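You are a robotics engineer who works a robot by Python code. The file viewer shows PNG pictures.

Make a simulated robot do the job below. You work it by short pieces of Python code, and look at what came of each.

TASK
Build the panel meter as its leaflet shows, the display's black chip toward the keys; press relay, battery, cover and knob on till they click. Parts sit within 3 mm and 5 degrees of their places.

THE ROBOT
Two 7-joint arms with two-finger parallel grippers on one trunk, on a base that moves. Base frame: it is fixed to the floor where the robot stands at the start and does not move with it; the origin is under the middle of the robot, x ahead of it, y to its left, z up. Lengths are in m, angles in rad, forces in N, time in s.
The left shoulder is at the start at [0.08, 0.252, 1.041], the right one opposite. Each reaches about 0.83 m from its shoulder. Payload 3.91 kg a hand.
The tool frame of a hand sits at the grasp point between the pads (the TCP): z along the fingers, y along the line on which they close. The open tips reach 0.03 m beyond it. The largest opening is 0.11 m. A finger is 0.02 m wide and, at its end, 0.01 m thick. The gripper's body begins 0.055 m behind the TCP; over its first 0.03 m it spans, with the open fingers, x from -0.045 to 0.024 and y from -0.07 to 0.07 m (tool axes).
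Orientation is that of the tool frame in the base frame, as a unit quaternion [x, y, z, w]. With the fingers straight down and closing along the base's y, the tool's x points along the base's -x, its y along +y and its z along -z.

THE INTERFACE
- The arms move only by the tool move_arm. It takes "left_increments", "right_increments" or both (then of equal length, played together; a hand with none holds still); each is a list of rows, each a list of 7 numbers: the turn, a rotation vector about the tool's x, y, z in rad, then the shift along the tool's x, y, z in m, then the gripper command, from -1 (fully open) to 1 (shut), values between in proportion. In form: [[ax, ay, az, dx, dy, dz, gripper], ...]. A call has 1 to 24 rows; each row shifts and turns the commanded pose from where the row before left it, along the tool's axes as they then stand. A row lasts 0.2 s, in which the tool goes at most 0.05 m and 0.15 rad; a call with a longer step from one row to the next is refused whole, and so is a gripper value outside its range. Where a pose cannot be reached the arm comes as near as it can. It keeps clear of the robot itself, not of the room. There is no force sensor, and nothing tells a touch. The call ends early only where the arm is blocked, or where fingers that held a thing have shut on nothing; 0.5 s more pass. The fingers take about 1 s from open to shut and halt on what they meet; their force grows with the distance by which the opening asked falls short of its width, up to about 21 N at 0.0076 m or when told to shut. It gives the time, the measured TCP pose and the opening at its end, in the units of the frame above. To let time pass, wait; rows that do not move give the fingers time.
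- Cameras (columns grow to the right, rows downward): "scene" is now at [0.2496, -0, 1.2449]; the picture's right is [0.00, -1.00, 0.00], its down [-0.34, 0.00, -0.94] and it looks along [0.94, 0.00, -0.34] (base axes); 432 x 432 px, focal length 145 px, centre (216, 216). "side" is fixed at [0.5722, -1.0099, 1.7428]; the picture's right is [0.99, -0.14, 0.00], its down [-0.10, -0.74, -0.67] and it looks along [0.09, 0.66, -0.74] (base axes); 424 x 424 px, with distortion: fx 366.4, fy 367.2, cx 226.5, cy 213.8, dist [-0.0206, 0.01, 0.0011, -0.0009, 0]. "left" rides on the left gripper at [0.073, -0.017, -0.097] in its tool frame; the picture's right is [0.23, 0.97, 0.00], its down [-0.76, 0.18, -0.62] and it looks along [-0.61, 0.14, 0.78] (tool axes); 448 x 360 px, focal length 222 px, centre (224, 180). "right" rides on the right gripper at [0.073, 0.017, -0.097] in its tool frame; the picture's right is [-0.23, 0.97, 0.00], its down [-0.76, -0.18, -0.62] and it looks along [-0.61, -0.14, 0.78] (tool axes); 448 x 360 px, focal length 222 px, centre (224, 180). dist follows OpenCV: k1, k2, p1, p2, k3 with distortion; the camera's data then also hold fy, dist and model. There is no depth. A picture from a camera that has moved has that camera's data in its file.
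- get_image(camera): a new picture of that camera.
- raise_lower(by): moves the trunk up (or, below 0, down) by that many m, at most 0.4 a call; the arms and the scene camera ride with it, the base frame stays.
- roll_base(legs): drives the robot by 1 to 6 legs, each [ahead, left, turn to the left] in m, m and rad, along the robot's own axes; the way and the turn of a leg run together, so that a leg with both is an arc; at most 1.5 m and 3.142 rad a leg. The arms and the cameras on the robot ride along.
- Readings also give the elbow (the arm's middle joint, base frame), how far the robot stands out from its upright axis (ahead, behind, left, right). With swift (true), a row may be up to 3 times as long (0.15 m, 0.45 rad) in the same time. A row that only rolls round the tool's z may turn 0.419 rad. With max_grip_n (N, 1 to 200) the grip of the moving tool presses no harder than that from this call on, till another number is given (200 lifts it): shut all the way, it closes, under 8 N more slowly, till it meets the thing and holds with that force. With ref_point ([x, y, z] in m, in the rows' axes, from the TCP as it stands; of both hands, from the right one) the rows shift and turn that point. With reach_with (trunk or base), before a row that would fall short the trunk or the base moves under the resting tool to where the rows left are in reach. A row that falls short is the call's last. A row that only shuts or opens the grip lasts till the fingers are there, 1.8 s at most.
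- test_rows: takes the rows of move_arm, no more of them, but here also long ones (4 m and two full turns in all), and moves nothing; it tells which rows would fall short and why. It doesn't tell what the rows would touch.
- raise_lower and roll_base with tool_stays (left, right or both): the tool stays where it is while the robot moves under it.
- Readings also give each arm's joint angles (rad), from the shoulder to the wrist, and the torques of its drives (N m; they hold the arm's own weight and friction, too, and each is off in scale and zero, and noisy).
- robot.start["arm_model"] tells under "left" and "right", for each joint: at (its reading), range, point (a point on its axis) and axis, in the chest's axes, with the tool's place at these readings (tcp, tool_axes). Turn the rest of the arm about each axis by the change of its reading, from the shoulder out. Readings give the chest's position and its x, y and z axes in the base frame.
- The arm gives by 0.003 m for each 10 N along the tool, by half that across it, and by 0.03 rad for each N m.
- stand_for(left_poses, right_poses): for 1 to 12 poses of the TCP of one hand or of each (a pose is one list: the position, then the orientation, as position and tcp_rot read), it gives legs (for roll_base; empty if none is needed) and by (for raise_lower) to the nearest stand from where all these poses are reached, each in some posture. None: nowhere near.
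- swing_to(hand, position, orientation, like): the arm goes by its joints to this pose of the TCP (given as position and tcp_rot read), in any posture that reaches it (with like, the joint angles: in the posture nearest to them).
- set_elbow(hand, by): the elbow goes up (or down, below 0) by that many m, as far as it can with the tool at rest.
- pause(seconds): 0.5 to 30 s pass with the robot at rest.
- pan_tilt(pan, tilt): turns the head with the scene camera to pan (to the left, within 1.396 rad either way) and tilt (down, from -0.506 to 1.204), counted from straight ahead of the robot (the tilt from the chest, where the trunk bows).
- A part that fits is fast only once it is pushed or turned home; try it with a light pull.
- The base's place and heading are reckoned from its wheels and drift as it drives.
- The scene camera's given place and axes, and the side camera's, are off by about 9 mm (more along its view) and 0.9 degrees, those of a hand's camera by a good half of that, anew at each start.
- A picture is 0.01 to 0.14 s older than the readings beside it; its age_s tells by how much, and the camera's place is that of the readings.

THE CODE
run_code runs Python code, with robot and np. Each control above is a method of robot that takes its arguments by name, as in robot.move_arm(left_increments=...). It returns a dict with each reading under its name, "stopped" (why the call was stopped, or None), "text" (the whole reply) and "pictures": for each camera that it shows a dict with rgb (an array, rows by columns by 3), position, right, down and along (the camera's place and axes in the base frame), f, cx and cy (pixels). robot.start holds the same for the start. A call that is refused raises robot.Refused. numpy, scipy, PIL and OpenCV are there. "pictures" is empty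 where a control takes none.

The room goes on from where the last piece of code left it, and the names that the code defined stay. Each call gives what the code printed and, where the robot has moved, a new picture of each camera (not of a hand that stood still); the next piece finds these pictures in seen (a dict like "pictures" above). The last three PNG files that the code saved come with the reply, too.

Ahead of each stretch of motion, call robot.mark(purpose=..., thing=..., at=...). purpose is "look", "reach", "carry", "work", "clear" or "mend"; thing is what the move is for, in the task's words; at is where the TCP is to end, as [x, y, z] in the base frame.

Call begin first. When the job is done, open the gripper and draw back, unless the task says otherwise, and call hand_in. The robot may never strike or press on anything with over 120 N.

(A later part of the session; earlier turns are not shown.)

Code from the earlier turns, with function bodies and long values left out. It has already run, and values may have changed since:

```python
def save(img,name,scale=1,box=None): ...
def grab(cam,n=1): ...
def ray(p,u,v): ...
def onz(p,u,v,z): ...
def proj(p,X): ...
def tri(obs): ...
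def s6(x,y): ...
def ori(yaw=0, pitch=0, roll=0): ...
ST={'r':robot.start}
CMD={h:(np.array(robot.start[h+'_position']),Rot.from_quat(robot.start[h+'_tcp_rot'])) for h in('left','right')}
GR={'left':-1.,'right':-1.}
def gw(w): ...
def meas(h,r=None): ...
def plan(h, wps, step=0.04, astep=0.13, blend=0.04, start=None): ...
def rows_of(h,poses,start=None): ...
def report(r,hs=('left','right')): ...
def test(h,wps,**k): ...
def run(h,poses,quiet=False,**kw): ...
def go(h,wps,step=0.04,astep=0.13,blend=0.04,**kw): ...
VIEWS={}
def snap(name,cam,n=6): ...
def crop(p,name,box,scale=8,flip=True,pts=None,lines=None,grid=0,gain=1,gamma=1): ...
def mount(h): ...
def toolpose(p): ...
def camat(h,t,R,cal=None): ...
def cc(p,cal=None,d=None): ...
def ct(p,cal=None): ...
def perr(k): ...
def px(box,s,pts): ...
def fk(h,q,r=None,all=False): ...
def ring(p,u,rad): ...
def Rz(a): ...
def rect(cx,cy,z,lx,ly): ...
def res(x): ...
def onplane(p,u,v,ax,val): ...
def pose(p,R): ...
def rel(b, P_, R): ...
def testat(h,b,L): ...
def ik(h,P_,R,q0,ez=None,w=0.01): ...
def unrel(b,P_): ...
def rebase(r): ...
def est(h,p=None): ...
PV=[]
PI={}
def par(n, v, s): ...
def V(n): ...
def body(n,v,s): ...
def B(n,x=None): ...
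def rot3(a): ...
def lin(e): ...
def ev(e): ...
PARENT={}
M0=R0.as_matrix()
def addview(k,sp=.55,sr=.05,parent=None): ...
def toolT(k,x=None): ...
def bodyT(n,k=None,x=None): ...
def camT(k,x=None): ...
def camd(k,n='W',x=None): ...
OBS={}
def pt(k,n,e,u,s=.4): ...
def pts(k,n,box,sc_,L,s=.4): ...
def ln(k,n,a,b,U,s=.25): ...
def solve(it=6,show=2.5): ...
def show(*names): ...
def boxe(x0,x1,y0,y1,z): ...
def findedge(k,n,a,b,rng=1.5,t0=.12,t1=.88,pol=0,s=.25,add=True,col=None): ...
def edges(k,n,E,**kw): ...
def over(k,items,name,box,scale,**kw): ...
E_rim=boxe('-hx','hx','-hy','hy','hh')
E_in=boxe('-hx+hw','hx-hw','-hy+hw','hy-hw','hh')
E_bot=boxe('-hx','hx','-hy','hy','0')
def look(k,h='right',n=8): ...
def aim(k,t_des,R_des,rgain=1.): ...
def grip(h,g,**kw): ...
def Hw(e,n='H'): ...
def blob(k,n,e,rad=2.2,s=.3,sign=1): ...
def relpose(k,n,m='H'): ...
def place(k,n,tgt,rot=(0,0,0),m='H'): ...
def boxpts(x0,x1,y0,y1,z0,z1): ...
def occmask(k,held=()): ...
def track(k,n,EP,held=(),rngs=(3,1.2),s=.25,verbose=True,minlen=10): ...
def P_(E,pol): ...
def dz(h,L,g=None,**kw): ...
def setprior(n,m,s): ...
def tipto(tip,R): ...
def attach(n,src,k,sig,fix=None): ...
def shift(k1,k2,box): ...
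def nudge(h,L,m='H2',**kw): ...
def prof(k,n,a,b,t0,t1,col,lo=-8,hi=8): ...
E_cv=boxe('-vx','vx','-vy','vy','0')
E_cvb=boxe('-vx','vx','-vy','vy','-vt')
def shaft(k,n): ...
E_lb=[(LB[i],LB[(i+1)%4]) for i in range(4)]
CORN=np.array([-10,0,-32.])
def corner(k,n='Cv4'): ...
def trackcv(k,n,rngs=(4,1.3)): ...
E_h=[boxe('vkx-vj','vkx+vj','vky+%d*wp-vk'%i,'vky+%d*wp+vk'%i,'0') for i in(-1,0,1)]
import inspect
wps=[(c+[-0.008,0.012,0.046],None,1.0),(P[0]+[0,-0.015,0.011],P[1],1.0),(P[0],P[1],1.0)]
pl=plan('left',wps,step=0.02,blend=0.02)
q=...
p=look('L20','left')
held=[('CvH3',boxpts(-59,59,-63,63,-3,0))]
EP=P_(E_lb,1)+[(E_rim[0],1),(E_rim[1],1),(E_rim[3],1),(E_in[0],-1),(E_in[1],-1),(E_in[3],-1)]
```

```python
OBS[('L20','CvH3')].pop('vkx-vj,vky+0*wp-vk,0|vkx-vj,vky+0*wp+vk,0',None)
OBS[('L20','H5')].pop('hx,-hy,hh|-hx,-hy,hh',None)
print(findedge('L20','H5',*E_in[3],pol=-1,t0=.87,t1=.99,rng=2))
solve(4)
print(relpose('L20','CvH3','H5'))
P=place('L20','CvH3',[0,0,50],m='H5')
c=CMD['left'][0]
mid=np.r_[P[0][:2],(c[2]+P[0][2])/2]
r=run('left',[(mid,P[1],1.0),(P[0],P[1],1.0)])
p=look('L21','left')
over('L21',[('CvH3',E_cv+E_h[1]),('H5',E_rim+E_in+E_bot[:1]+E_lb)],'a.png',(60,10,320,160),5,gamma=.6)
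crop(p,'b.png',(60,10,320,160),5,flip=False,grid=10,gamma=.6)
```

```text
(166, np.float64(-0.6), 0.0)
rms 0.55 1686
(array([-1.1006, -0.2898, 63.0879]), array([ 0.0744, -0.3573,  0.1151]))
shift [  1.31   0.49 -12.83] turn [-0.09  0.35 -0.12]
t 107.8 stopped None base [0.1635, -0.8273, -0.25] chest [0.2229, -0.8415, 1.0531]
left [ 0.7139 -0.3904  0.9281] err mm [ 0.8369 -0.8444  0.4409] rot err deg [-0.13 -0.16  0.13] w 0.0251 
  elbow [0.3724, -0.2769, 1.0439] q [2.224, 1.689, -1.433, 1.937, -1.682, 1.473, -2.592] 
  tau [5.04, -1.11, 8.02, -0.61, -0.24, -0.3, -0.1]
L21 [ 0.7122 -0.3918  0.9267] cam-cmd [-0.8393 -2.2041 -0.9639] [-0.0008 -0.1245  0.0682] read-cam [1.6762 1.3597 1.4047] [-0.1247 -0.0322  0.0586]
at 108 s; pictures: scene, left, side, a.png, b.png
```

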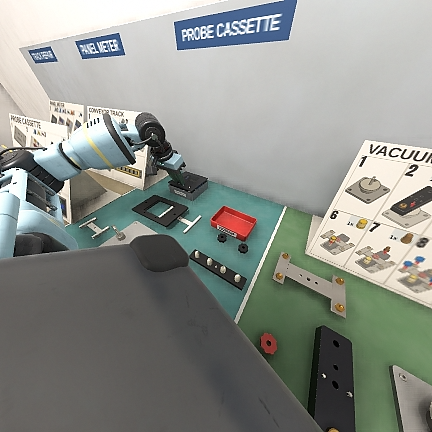

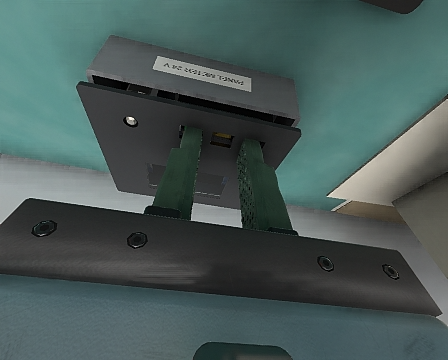

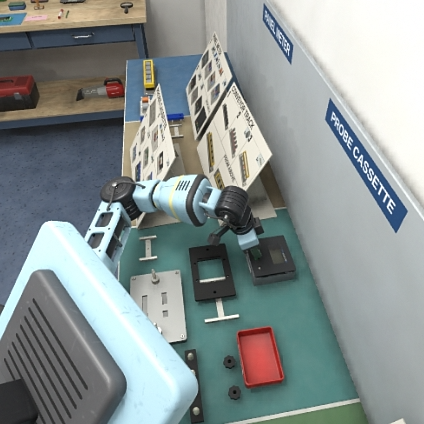

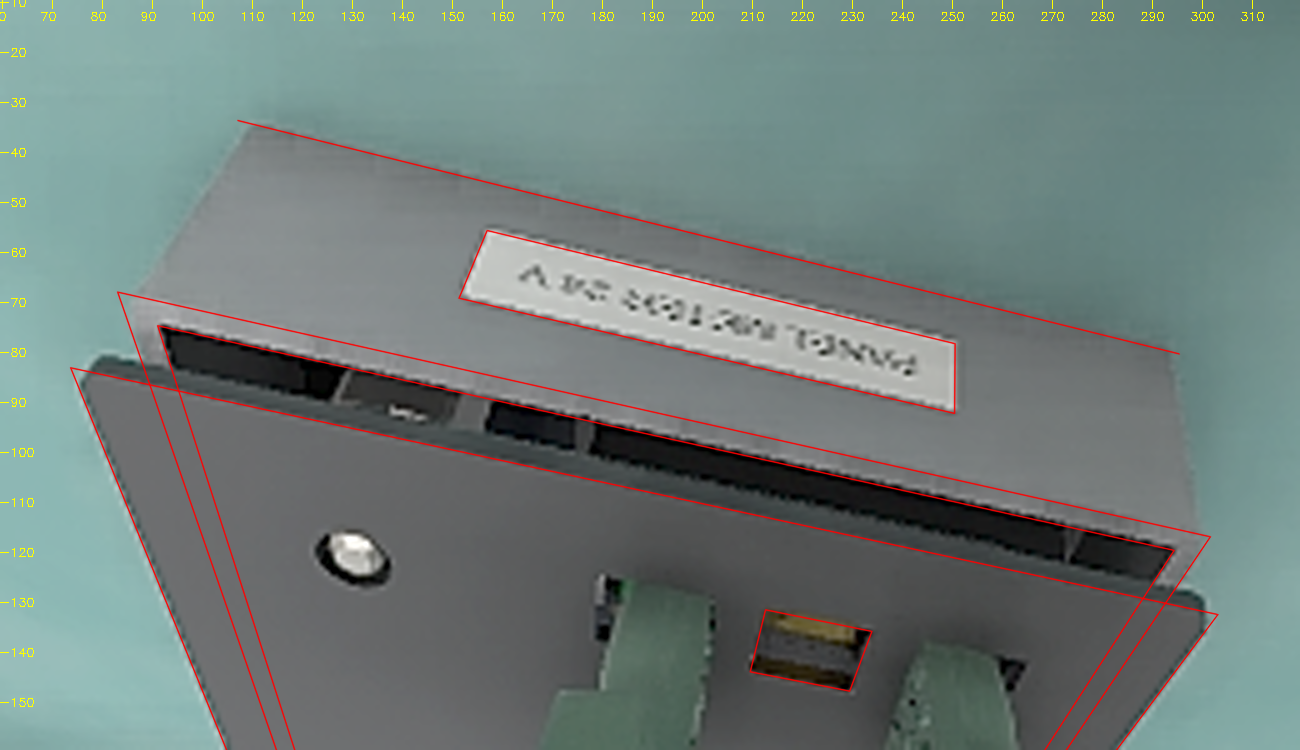

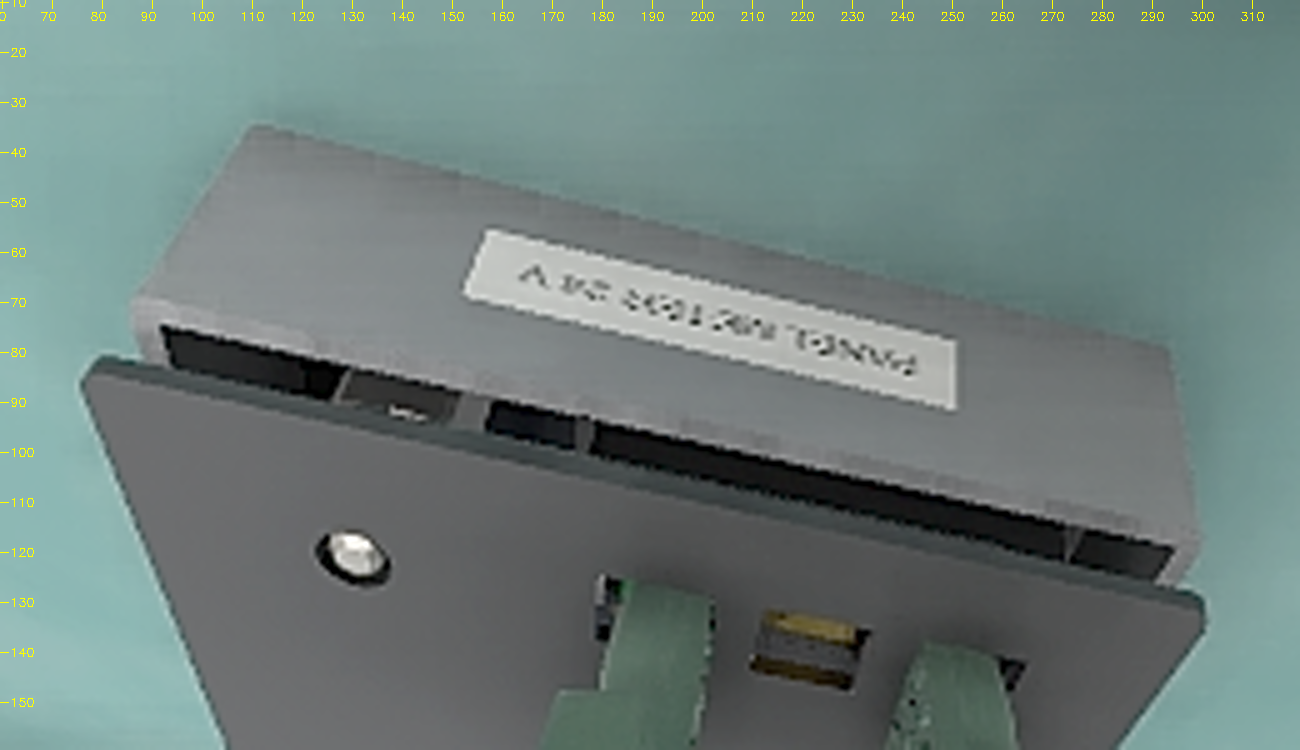

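```python
track('L21','H5',P_(E_lb,1)+[(E_in[0],-1)],held=[],rngs=(1.5,1.2),minlen=6)
print(findedge('L21','H5',*E_in[3],pol=-1,t0=.93,t1=.99,rng=1.5),findedge('L21','H5',*E_in[1],pol=-1,t0=.01,t1=.07,rng=1.5))
solve(3)
print(relpose('L21','CvH3','H5'))
print(shift('L20','L21',(90,130,170,185)))
over('L21',[('H5',['sx,sy,sz']),('CvH3',['sx,sy,0'])],'a.png',(115,108,147,134),28,gamma=.6)
print(corner('L21','H5'))
```

```text
L21 H5 ['143/-0.4', '122/-0.1', '145/0.6', '153/0.2', '131/-0.6']
rms 0.55 1696
L21 H5 ['144/0.0', '127/0.0', '146/0.1', '160/0.0', '131/0.0']
rms 0.55 1696
(132, np.float64(-0.3), 0.0) (121, np.float64(-0.4), 0.0)
rms 0.55 1700
(array([ 0.9024, -0.3707, 49.2055]), array([-0.0655,  0.1141, -0.2105]))
[1.11 2.64]
(array([-42.3771,  17.6851,  45.5763]), array([ -0.1085, -19.5027,  -0.0099]))
at 108 s; pictures: a.png
```

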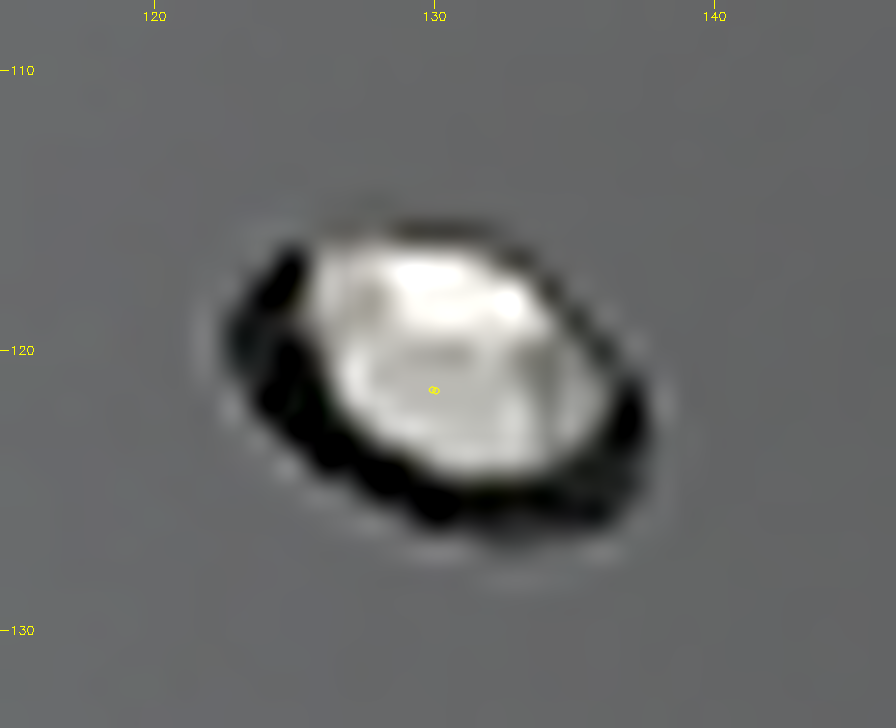

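```python
r=nudge('left',[(-0.7,0.5,-3.0)],m='H5')
p=look('L22','left')
track('L22','H5',P_(E_lb,1)+[(E_in[0],-1)],held=[],rngs=(2,1.2),minlen=6)
print(findedge('L22','H5',*E_in[3],pol=-1,t0=.95,t1=.99,rng=1.5),findedge('L22','H5',*E_in[1],pol=-1,t0=.01,t1=.05,rng=1.5))
solve(3)
print(relpose('L22','CvH3','H5'),corner('L22','H5'))
over('L22',[('CvH3',E_cv+E_h[1]),('H5',E_rim+E_in+E_bot[:1]+E_lb)],'a.png',(60,10,320,220),4,gamma=.6)
over('L22',[('H5',['sx,sy,sz']),('CvH3',['sx,sy,0'])],'b.png',(115,108,147,134),28,gamma=.6)
```

```text
t 108.3 stopped None base [0.1635, -0.8273, -0.25] chest [0.2228, -0.8415, 1.0531]
left [ 0.7118 -0.3907  0.9246] err mm [-0.5383 -1.6022 -0.0583] rot err deg [-0.01 -0.27  0.15] w 0.0251 
  elbow [0.3709, -0.2752, 1.045] q [2.218, 1.696, -1.436, 1.944, -1.684, 1.466, -2.592] 
  tau [4.26, -0.88, 7.21, -0.63, -0.23, -0.09, -0.11]
L22 [ 0.7106 -0.3893  0.9262] cam-cmd [-1.7487 -0.1636  1.5874] [ 0.0386 -0.1444  0.2126] read-cam [ 1.2104 -1.4386 -1.6457] [-0.0477 -0.122  -0.0669]
L22 H5 ['145/-0.2', '129/-1.1', '147/0.3', '165/1.1', '105/-0.2']
rms 0.54 1710
L22 H5 ['145/0.0', '130/0.0', '147/0.1', '165/0.0', '104/0.0']
rms 0.54 1710
(94, np.float64(-0.3), 0.0) (69, np.float64(-0.4), 0.0)
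rms 0.54 1714
(array([-0.5982,  0.5789, 47.2888]), array([-0.0004,  0.0724, -0.1291])) (array([-43.8997,  18.5773,  43.6525]), array([ -0.0312, -19.5458,   0.0604]))
at 108 s; pictures: scene, side, a.png, b.png
```

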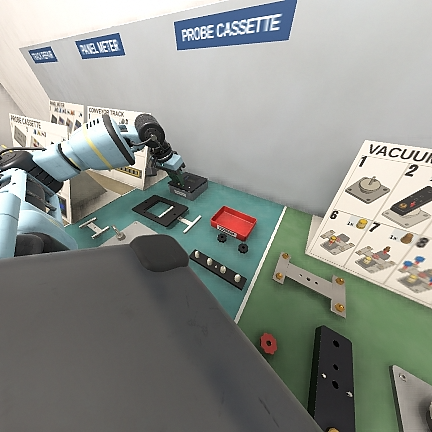

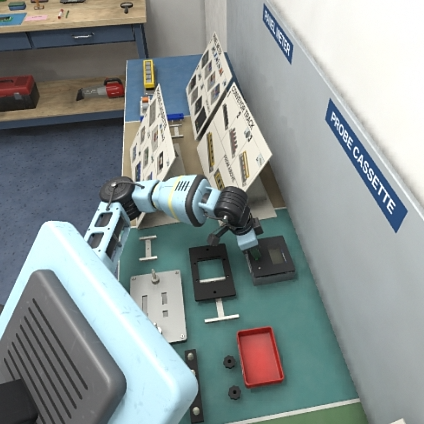

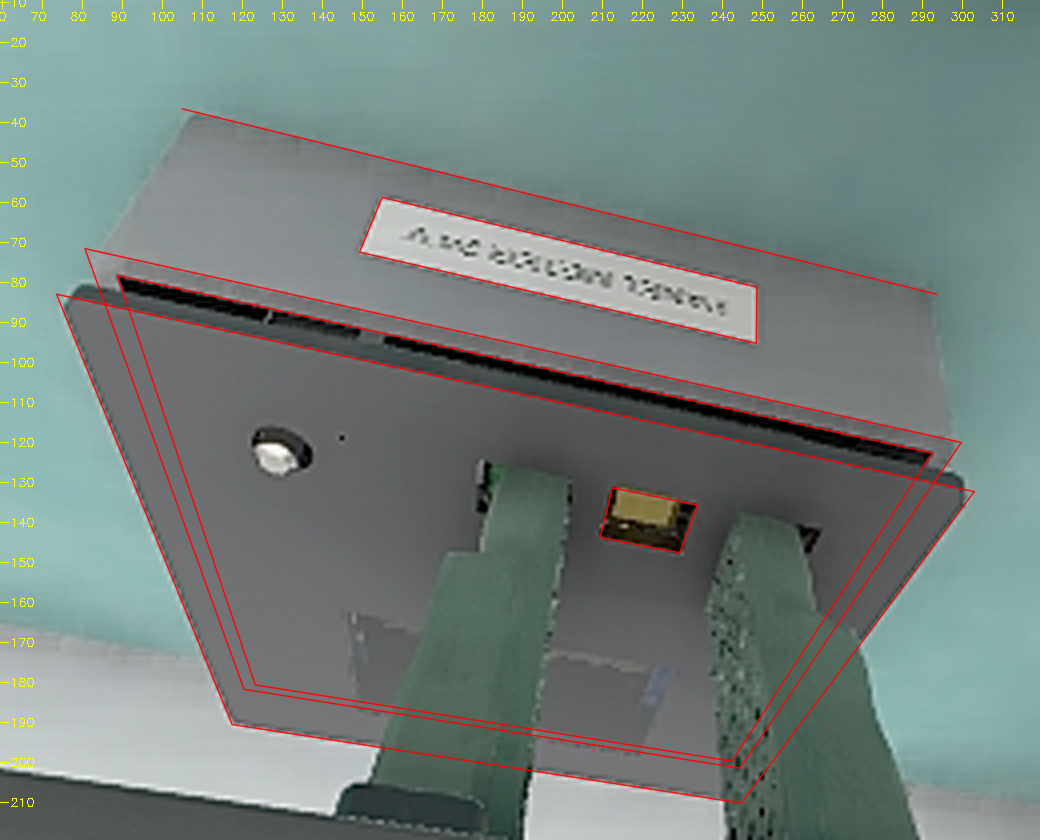

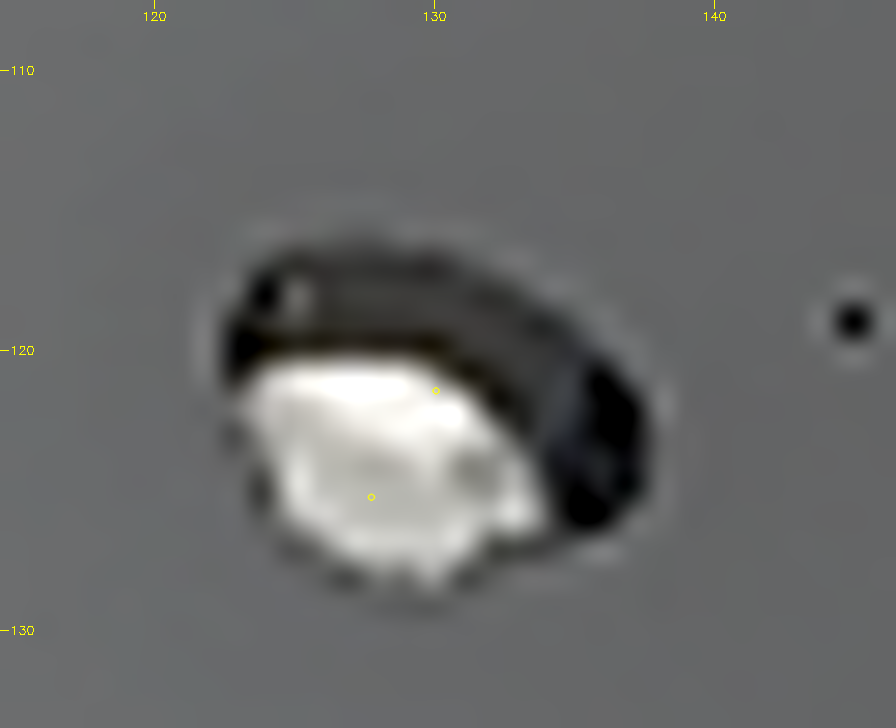

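```python
r=nudge('left',[(0.3,-0.3,-1.3)],m='H5')
p=look('L23','left')
track('L23','H5',P_(E_lb,1)+[(E_in[0],-1)],held=[],rngs=(2,1.2),minlen=6)
print(relpose('L23','CvH3','H5'),corner('L23','H5'))
over('L23',[('CvH3',E_cv+E_h[1]),('H5',E_rim+E_in+E_bot[:1]+E_lb)],'a.png',(60,10,320,220),4,gamma=.6)
over('L23',[('H5',['sx,sy,sz']),('CvH3',['sx,sy,0'])],'b.png',(115,108,147,134),28,gamma=.6)
```

```text
t 108.8 stopped None base [0.1635, -0.8273, -0.25] chest [0.2218, -0.8412, 1.0531]
left [ 0.7121 -0.3907  0.9246] err mm [-0.5566 -1.3196  1.2413] rot err deg [ 0.21 -0.15  0.18] w 0.0251 
  elbow [0.3719, -0.2762, 1.0439] q [2.217, 1.695, -1.436, 1.941, -1.686, 1.466, -2.592] 
  tau [4.19, -2.21, 6.69, -0.54, -0.12, -0.32, -0.09]
L23 [ 0.7108 -0.3893  0.9262] cam-cmd [-1.8514  0.0687  2.8123] [ 0.1392 -0.0787  0.2309] read-cam [ 1.2948 -1.3884 -1.571 ] [ 0.0742 -0.0682 -0.046 ]
L23 H5 ['143/0.0', '178/-0.7', '145/0.1', '165/0.7', '105/0.0']
rms 0.54 1724
L23 H5 ['142/0.0', '178/0.0', '145/0.0', '166/0.0', '105/0.1']
rms 0.54 1724
(array([-0.5379,  0.6737, 47.213 ]), array([ 0.1298,  0.1386, -0.1005])) (array([-43.8529,  18.6587,  43.6675]), array([  0.1026, -19.4795,   0.0667]))
at 109 s; pictures: scene, side, a.png, b.png
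```

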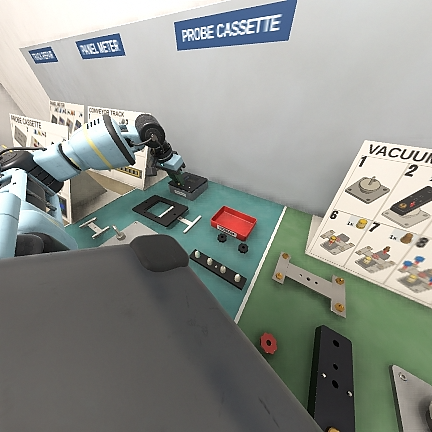

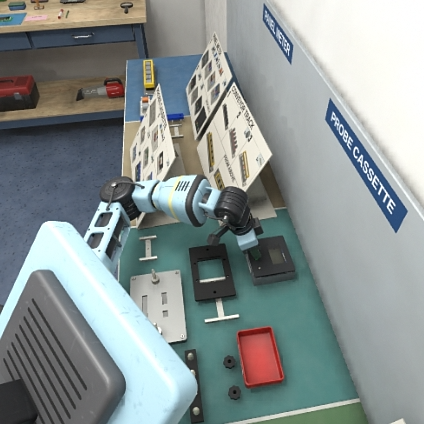

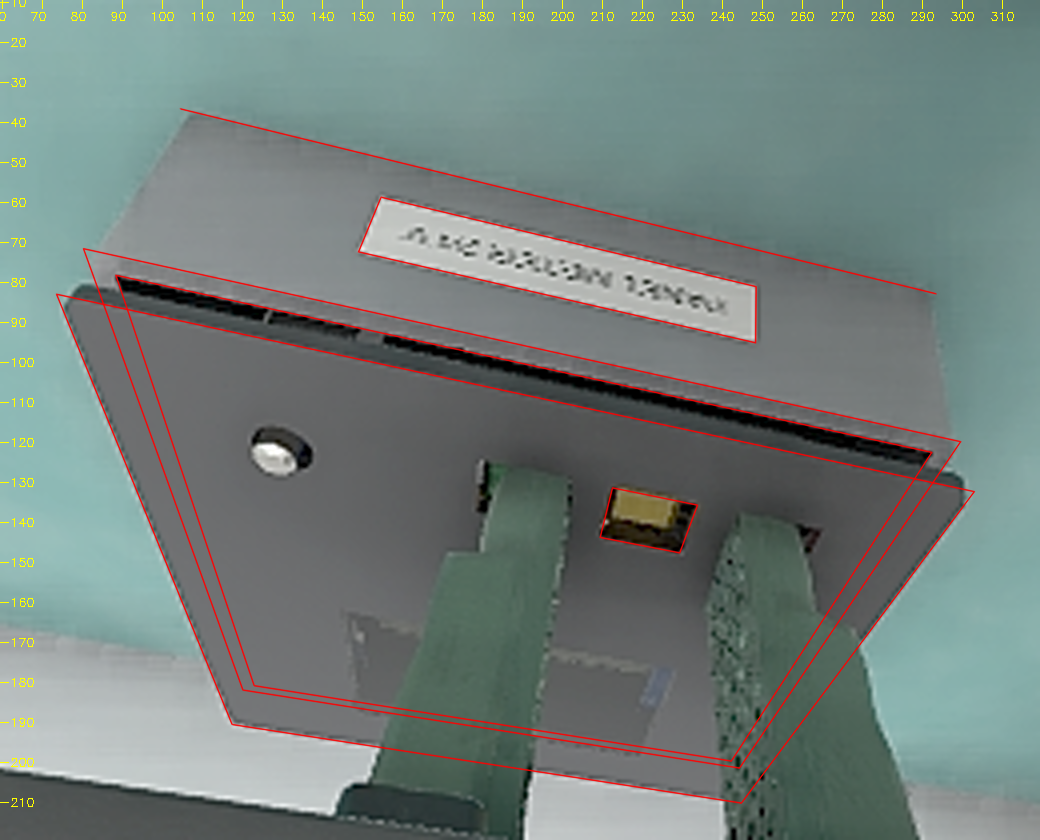

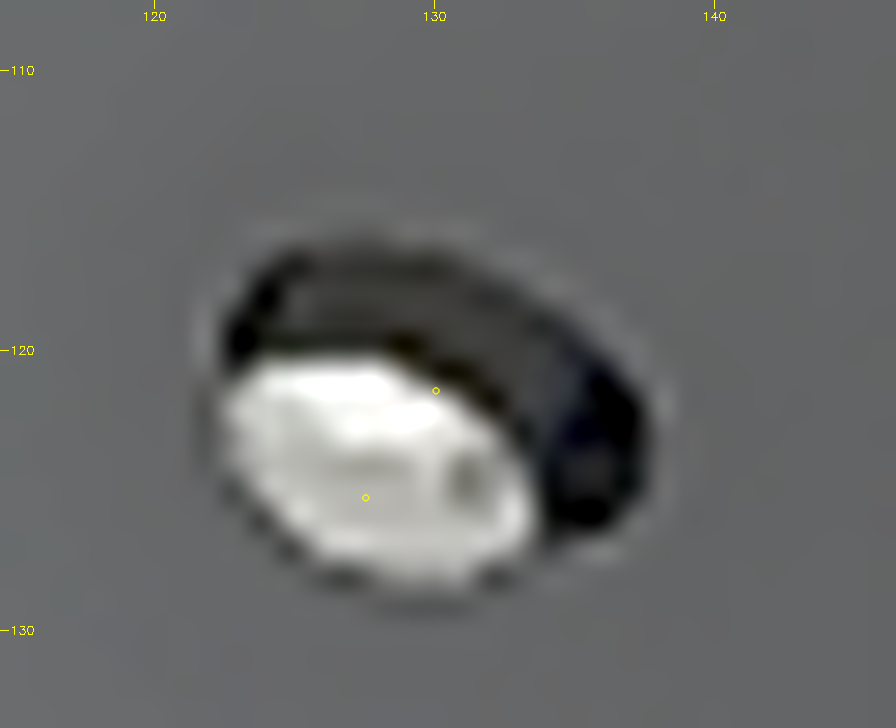

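```python
c,R=CMD['left']
r=run('left',[(c+[0,0,0.0012],R,1.0),(c+[0,0,0.0012],R,gw(0.0293))])
p=look('L24','left')
track('L24','H5',P_(E_lb,1),held=[],rngs=(2,1.2),minlen=6)
print(relpose('L24','CvH3','H5'),corner('L24','H5'))
PARENT['CvS']='H5';body('CvS',[0,0,40,0,0,0],[1,1,2,1.5,1.5,1])
over('L24',[('CvS',E_cv+E_h[1]),('H5',E_bot[:1]+E_lb)],'a.png',(60,10,320,220),4,gamma=.6)
crop(p,'b.png',(60,10,320,220),4,flip=False,grid=10,gamma=.6)
```

```text
t 109.5 stopped None base [0.1635, -0.8273, -0.25] chest [0.2222, -0.8411, 1.053]
left [ 0.7118 -0.3909  0.9244] err mm [-0.8566 -1.5196 -0.1587] rot err deg [ 0.23 -0.15  0.07] w 0.0291 
  elbow [0.3719, -0.2762, 1.0439] q [2.217, 1.696, -1.435, 1.944, -1.686, 1.466, -2.592] 
  tau [4.76, -1.37, 7.38, -0.52, -0.13, -0.15, -0.03]
L24 [ 0.7105 -0.3895  0.926 ] cam-cmd [-2.1404 -0.1558  1.486 ] [ 0.147  -0.062   0.1543] read-cam [ 1.2838 -1.3639 -1.6447] [ 0.0857 -0.0845 -0.0823]
L24 H5 ['142/0.1', '180/-0.4', '145/0.0', '165/0.4']
rms 0.54 1732
L24 H5 ['142/0.0', '179/-0.1', '145/0.1', '164/0.0']
rms 0.54 1732
(array([-0.8841,  0.4654, 47.064 ]), array([ 0.1394,  0.1553, -0.1816])) (array([-44.1744,  18.5124,  43.5349]), array([  0.0981, -19.463 ,  -0.0152]))
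at 110 s; pictures: scene, left, side, a.png, b.png
```

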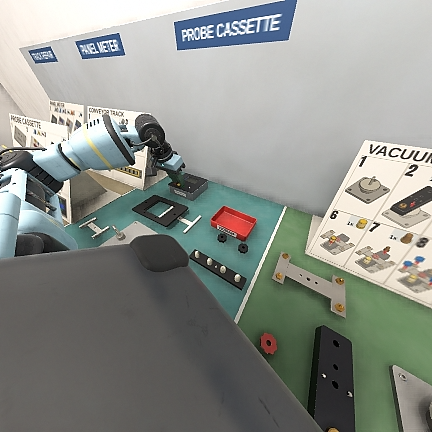

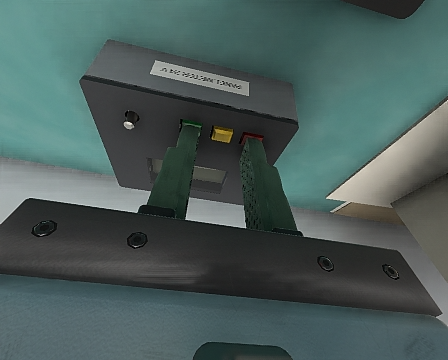

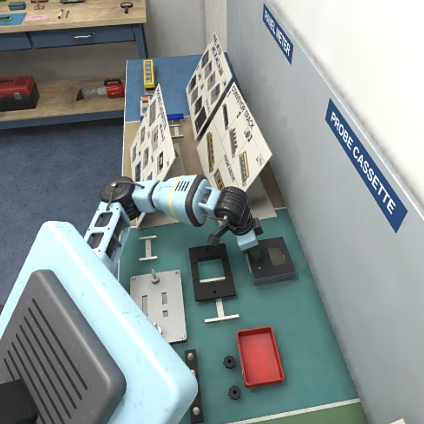

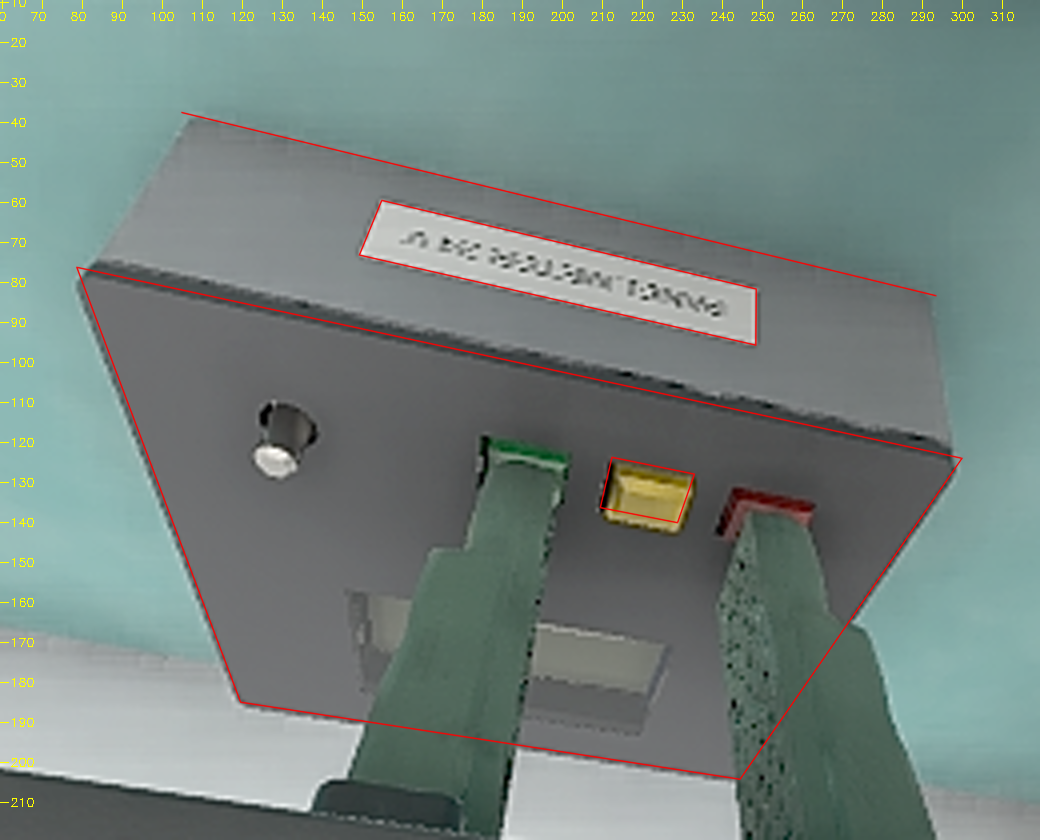

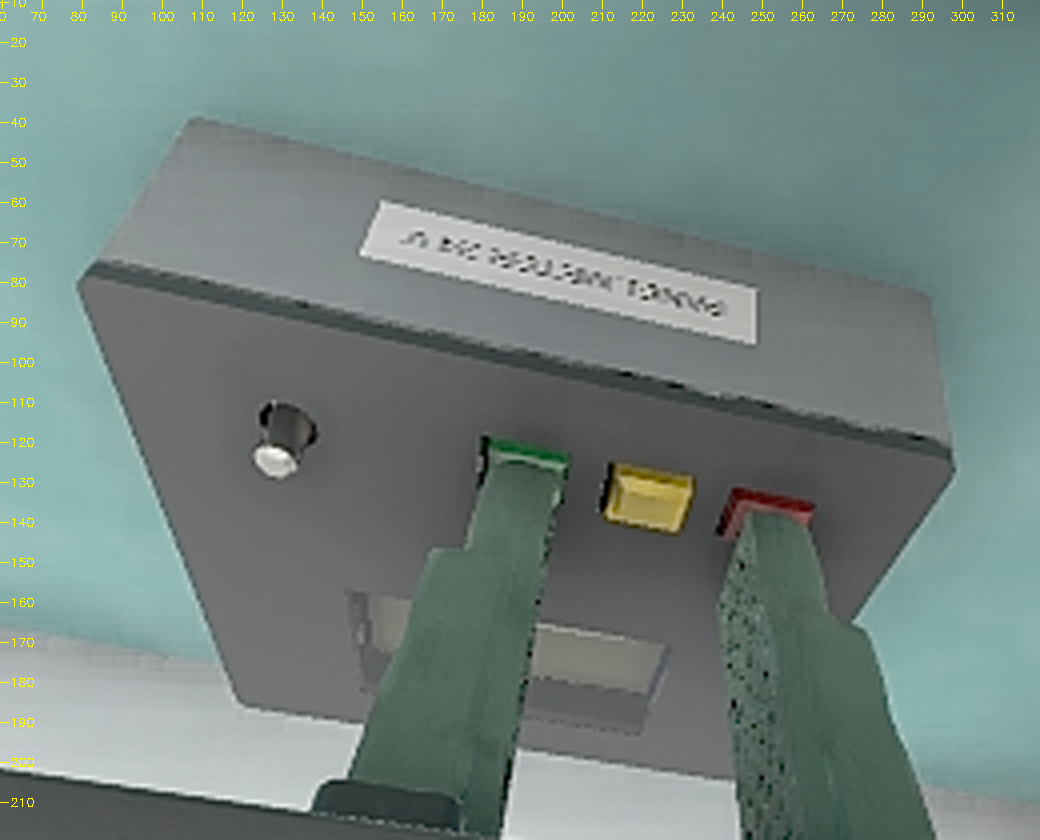

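```python
trackcv('L24','CvS',rngs=(2,))
for e in E_h[1]: OBS[('L24','CvS')].pop(e[0]+'|'+e[1],None)
print(findedge('L24','CvS',*E_cv[0],pol=1,rng=2))
solve(4);print(B('CvS'))
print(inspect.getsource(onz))
q=camd('L24','H5')
for u in [(146,157),(227,171),(219,193),(150,182)]: print(onz(q,u,40.5))
print(CORN, M0)
```

```text
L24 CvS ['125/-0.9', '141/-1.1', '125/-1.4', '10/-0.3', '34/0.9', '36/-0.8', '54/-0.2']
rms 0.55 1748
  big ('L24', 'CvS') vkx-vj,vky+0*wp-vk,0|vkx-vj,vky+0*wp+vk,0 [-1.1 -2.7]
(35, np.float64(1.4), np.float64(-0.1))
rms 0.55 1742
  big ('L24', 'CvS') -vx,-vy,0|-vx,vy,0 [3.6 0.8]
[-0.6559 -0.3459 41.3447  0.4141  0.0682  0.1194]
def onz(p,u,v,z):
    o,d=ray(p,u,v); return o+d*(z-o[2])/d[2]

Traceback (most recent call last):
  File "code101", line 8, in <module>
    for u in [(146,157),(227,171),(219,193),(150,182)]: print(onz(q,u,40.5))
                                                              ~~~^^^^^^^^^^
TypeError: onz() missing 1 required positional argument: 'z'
at 110 s; pictures: none, as the robot has not moved
```

```python
q=camd('L24','H5')
for u in [(146,157),(227,171),(219,193),(150,182)]: print(onz(q,*u,41))
print(CORN, M0)
crop(VIEWS['L24'],'a.png',(70,60,130,100),18,flip=False,grid=10,gamma=.6)
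crop(VIEWS['L24'],'b.png',(250,100,310,140),18,flip=False,grid=10,gamma=.6)
print([k for k in VIEWS])
```

```text
[  2.5039 -33.1597  41.    ]
[ 2.3228 31.3235 41.    ]
[41.2949 32.2425 41.    ]
[ 41.2624 -32.7464  41.    ]
[-10.   0. -32.] [[-1.  0.  0.]
 [ 0.  1.  0.]
 [ 0.  0. -1.]]
['L1', 'S1', 'D1', 'L2', 'S2', 'D2', 'L0', 'R0', 'L3', 'S3', 'D3', 'L4', 'L5', 'L6', 'L7', 'S4', 'D4', 'R1', 'L8', 'R2', 'S5', 'D5', 'D0', 'R3', 'R4', 'R5', 'R6', 'R7', 'R8', 'R9', 'R10', 'R11', 'R12', 'S12', 'R13', 'R14', 'R15', 'R16', 'R17', 'D17', 'R18', 'S18', 'R19', 'R20', 'R21', 'R22', 'R23', 'R24', 'R25', 'R26', 'R27', 'R28', 'R29', 'R30', 'R31', 'R32', 'R33', 'R34', 'R35', 'R36', 'R37', 'R38', 'R39', 'R40', 'R41', 'R42', 'R43', 'S6', 'D6', 'L9', 'S7', 'D7', 'L10', 'L11', 'L12', 'L13', 'L14', 'L15', 'L16', 'L17', 'L18', 'L19', 'L20', 'L21', 'L22', 'L23', 'L24']
at 110 s; pictures: a.png, b.png
```

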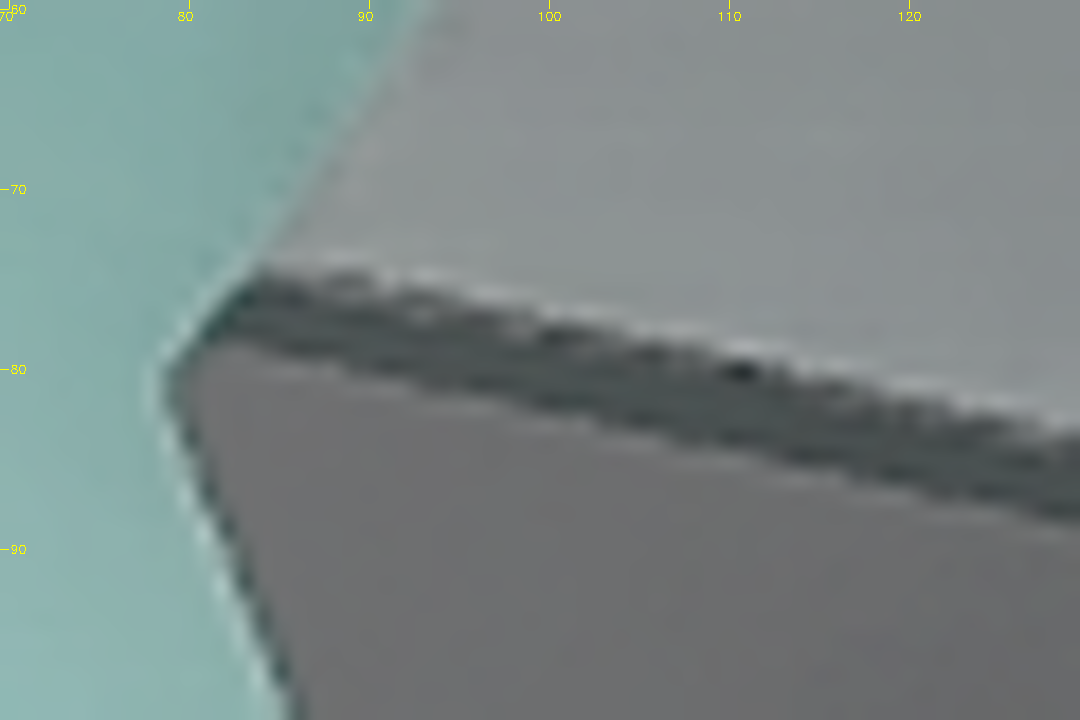

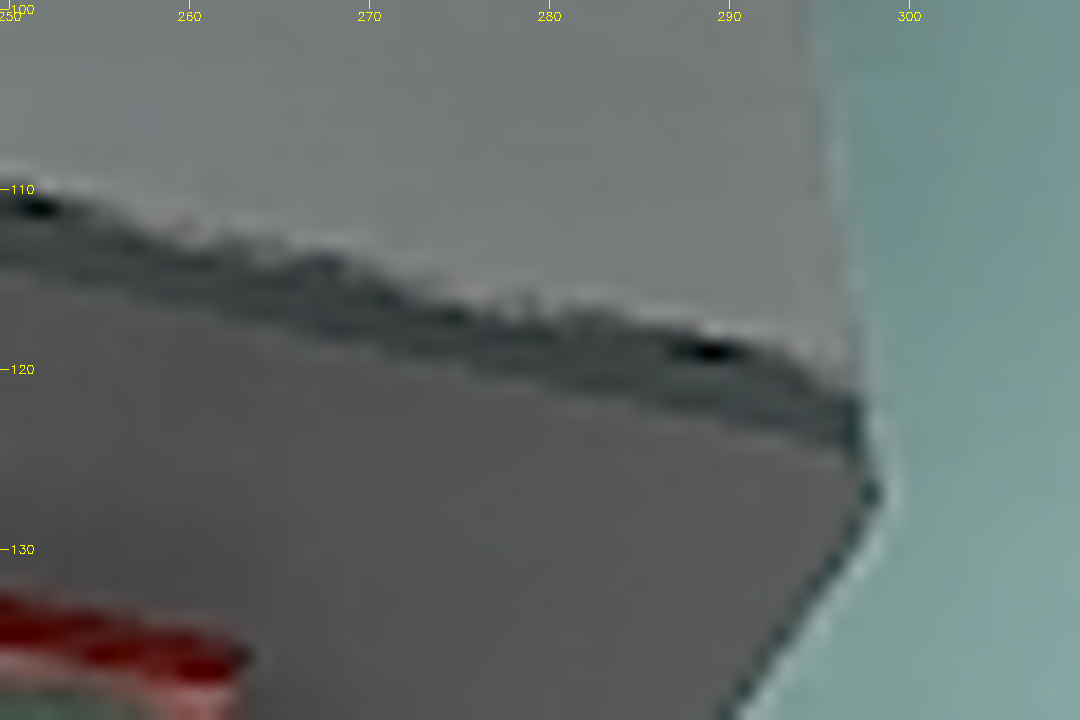

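```python
c,R=CMD['left'];Rh=bodyT('H5')[0]
c0=c.copy();k0=np.array([-44.2,18.5,43.3])
def cc(x,y,z): return c0+Rh@(np.array([x,y,z])-k0)/1e3
robot.mark(purpose='work',thing='cover',at=[float(a) for a in cc(-3,0,40)])
g=GR['left']
r=run('left',[(cc(*a),R,g) for a in [(-43.5,18.2,50),(-24,9.5,53),(-5,1,50),(-3,0,44),(-3,0,40),(-3,0,36),(-3,0,32),(-3,0,28),(-3,0,25)]])
p=look('L25','left')
print(r['text'][:300])
PARENT['CvS2']='H6';body('H6',B('H5'),[1.5,1.5,.5,.1,.1,.6]);body('CvS2',[0,0,40,0,0,0],[1,1,2,1.5,1.5,1])
over('L25',[('CvS2',E_cv),('H6',E_bot[:1]+E_lb)],'a.png',(80,0,400,220),4,gamma=.6)
crop(p,'b.png',(80,0,400,220),4,flip=False,grid=10,gamma=.6)
```

```text
t 111.5 stopped None base [0.1635, -0.8273, -0.25] chest [0.2194, -0.8435, 1.0531]
left [ 0.7533 -0.4054  0.9204] err mm [-1.5839  0.0569 14.0891] rot err deg [ 0.13 -1.32  0.17] w 0.0294 
  elbow [0.4116, -0.2837, 1.0456] q [2.164, 1.571, -1.415, 1.831, -1.719, 1.426, -2.573] 
  tau [-4.14, -2.31, -2.65, -0.69, 0.85, 0.78, -0.05]
L25 [ 0.7523 -0.4069  0.9215] cam-cmd [-2.5753 -1.4125 15.147 ] [ 0.1736 -1.2578  0.1184] read-cam [ 0.9914  1.4694 -1.0579] [-0.0411 -0.0606  0.0485]
t: 111.5
left_position: [0.7533, -0.4054, 0.9204]
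left_tcp_rot: [-0.029, 0.983, 0.005, 0.18]
left_gripper_width: 0.0294
left_joint angles: [2.164, 1.571, -1.415, 1.831, -1.719, 1.426, -2.573]
left_joint torques: [-4.14, -2.31, -2.65, -0.69, 0.85, 0.78, -0.05]
left_elbow: [0.4116, -0.2837, 1.0456]
ri
at 112 s; pictures: scene, left, side, a.png, b.png
```

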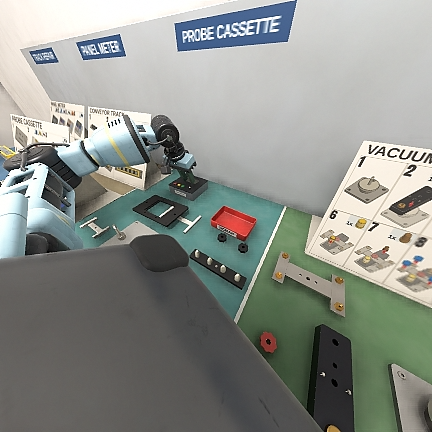

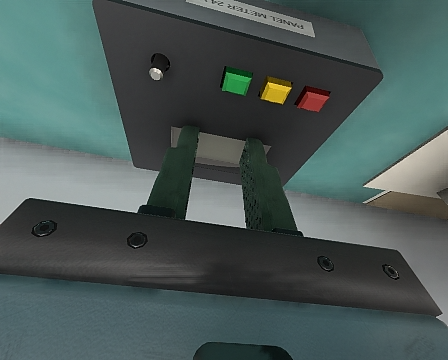

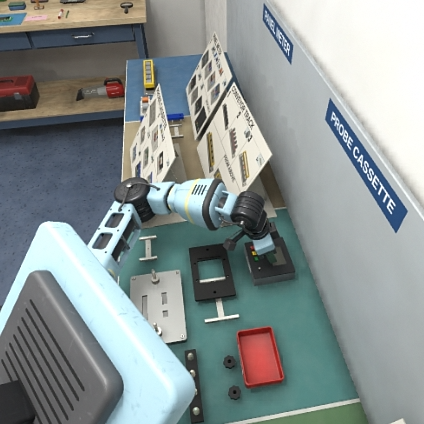

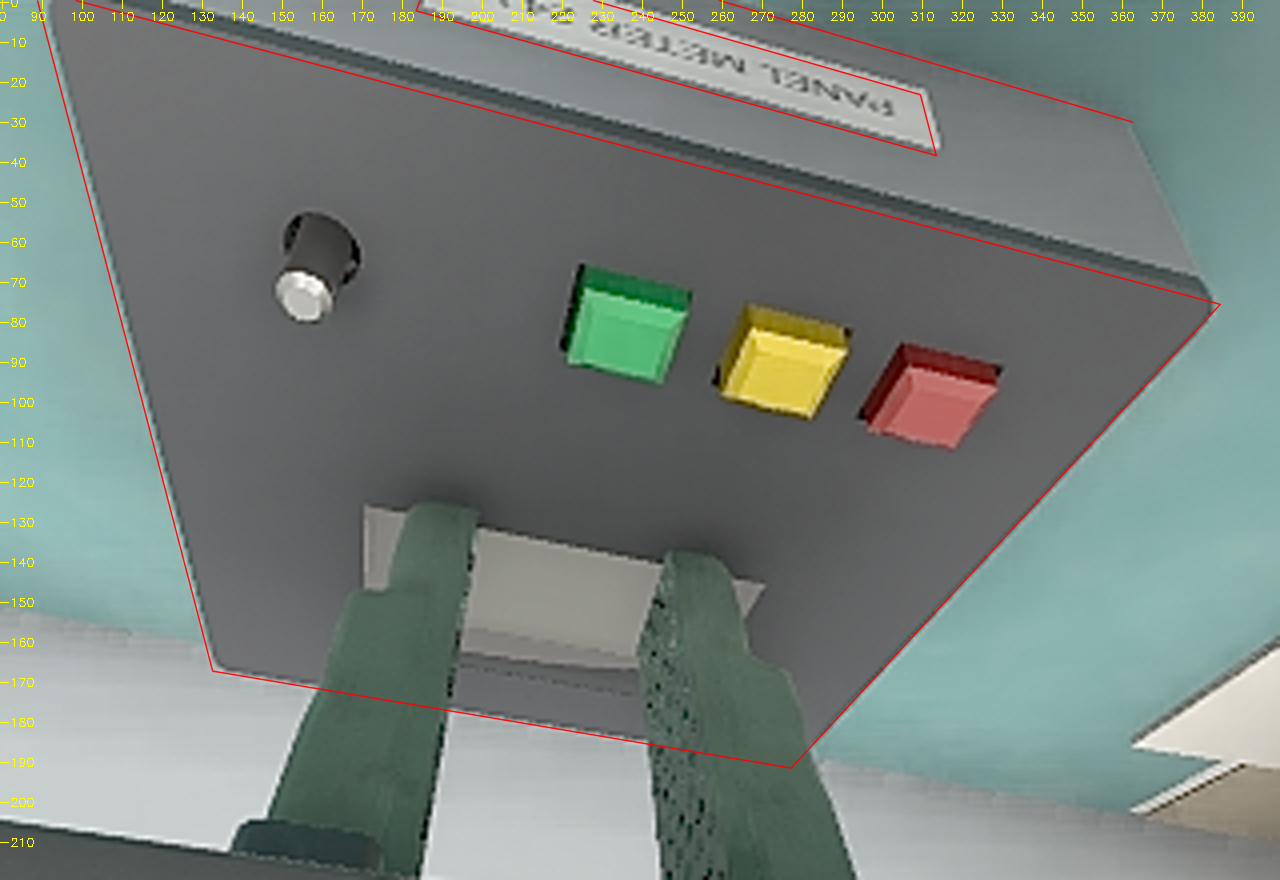

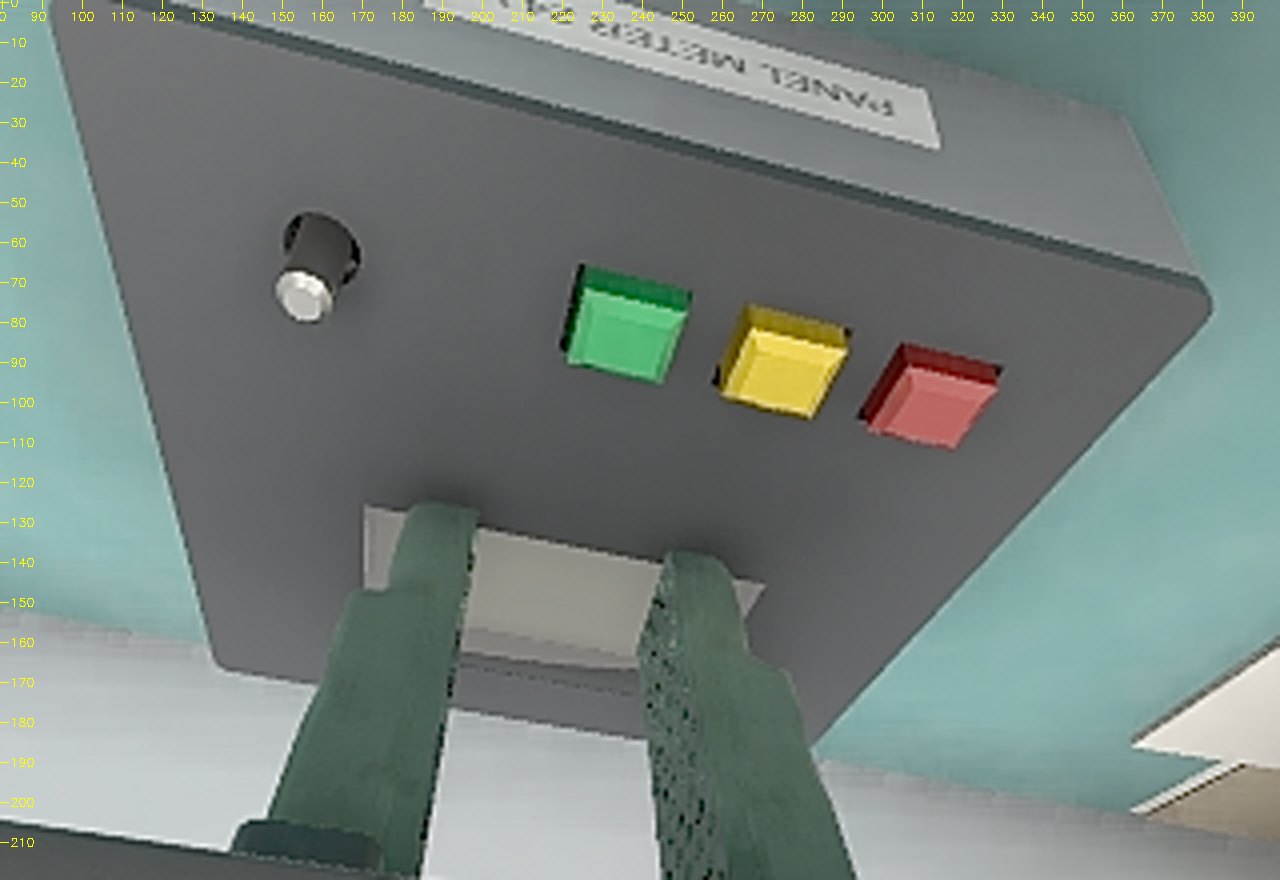

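```python
track('L25','H6',P_(E_lb,1),held=[],rngs=(3,1.2),minlen=6)
for rng in (2.5,1.2):
    track('L25','CvS2',[(E_cvb[0],-1),(E_cv[1],-1),(E_cv[2],-1),(E_cv[3],-1)],rngs=(rng,),minlen=6)
print(B('H5'),B('H6'),B('CvS'),B('CvS2'),corner('L25','H6'),sep='\n')
# profile of front face in both views, in housing z
from scipy.ndimage import map_coordinates
def prof(k,n,ys=np.linspace(-10,30,80),zs=np.arange(0,46,.1)):
    q=camd(k,n);im=np.asarray(q['rgb'],float).mean(2);hx=PV[PI['hx']]
    X=np.array([[-hx,y,z] for z in zs for y in ys]);u=proj(q,X)
    I=map_coordinates(im,[u[:,1],u[:,0]],order=3).reshape(len(zs),-1).mean(1);g=np.gradient(I)
    from scipy.signal import find_peaks
    pk,_=find_peaks(np.abs(g),height=.6)
    return [(round(zs[i],1),round(g[i],1)) for i in pk]
print(prof('L24','H5'));print(prof('L25','H6'))
```

```text
L25 H6 ['134/-1.3', '131/-1.6', '142/1.5', '-']
rms 0.55 1748
  big ('L24', 'CvS') -vx,-vy,0|-vx,vy,0 [3.3 0.8]
L25 H6 ['134/0.1', '136/0.0', '142/0.0', '-']
rms 0.55 1748
  big ('L24', 'CvS') -vx,-vy,0|-vx,vy,0 [3.3 0.8]
L25 CvS2 ['108/-0.2', '125/0.1', '140/0.2', '112/0.3']
rms 0.55 1756
  big ('L24', 'CvS') -vx,-vy,0|-vx,vy,0 [3.3 0.8]
L25 CvS2 ['108/0.0', '125/0.0', '140/-0.1', '111/0.0']
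rms 0.55 1756
  big ('L24', 'CvS') -vx,-vy,0|-vx,vy,0 [3.3 0.8]
[ 757.5189 -406.1037  848.4157   -0.0258   -0.0574    3.3385]
[ 757.0762 -405.7183  848.3577   -0.0271   -0.0729    3.3488]
[-0.6422 -0.3148 41.3553  0.375   0.0628  0.1241]
[-0.0059  0.0396 39.8706  0.0467  0.0001  0.0299]
(array([-2.3302, -0.382 , 39.2796]), array([  0.0228, -20.6333,  -0.0164]))
[(np.float64(8.9), np.float64(-2.0)), (np.float64(10.3), np.float64(8.8)), (np.float64(11.7), np.float64(-2.1)), (np.float64(14.2), np.float64(1.7)), (np.float64(15.4), np.float64(-4.6)), (np.float64(16.4), np.float64(0.7)), (np.float64(17.1), np.float64(-0.9)), (np.float64(17.9), np.float64(1.2)), (np.float64(18.7), np.float64(-1.7)), (np.float64(19.7), np.float64(5.8)), (np.float64(20.9), np.float64(-2.0)), (np.float64(23.3), np.float64(2.5)), (np.float64(24.6), np.float64(-10.0)), (np.float64(25.9), np.float64(2.4)), (np.float64(35.9), np.float64(1.3)), (np.float64(37.1), np.float64(-4.8)), (np.float64(41.2), np.float64(2.3))]
[(np.float64(7.0), np.float64(0.7)), (np.float64(7.3), np.float64(0.8)), (np.float64(7.6), np.float64(0.6)), (np.float64(8.1), np.float64(-0.9)), (np.float64(8.4), np.float64(-1.6)), (np.float64(8.7), np.float64(-1.5)), (np.float64(9.9), np.float64(8.4)), (np.float64(10.1), np.float64(8.8)), (np.float64(10.4), np.float64(7.3)), (np.float64(11.5), np.float64(-1.9)), (np.float64(13.9), np.float64(1.0)), (np.float64(15.2), np.float64(-3.3)), (np.float64(19.4), np.float64(4.5)), (np.float64(20.6), np.float64(-1.5)), (np.float64(23.0), np.float64(2.5)), (np.float64(24.2), np.float64(-9.8)), (np.float64(25.5), np.float64(2.4)), (np.float64(36.0), np.float64(2.2)), (np.float64(37.1), np.float64(-8.6)), (np.float64(38.2), np.float64(2.0)), (np.float64(39.1), np.float64(-0.8)), (np.float64(40.1),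 np.float64(2.7)), (np.float64(41.1), np.float64(-0.7))]
at 112 s; pictures: none, as the robot has not moved
```

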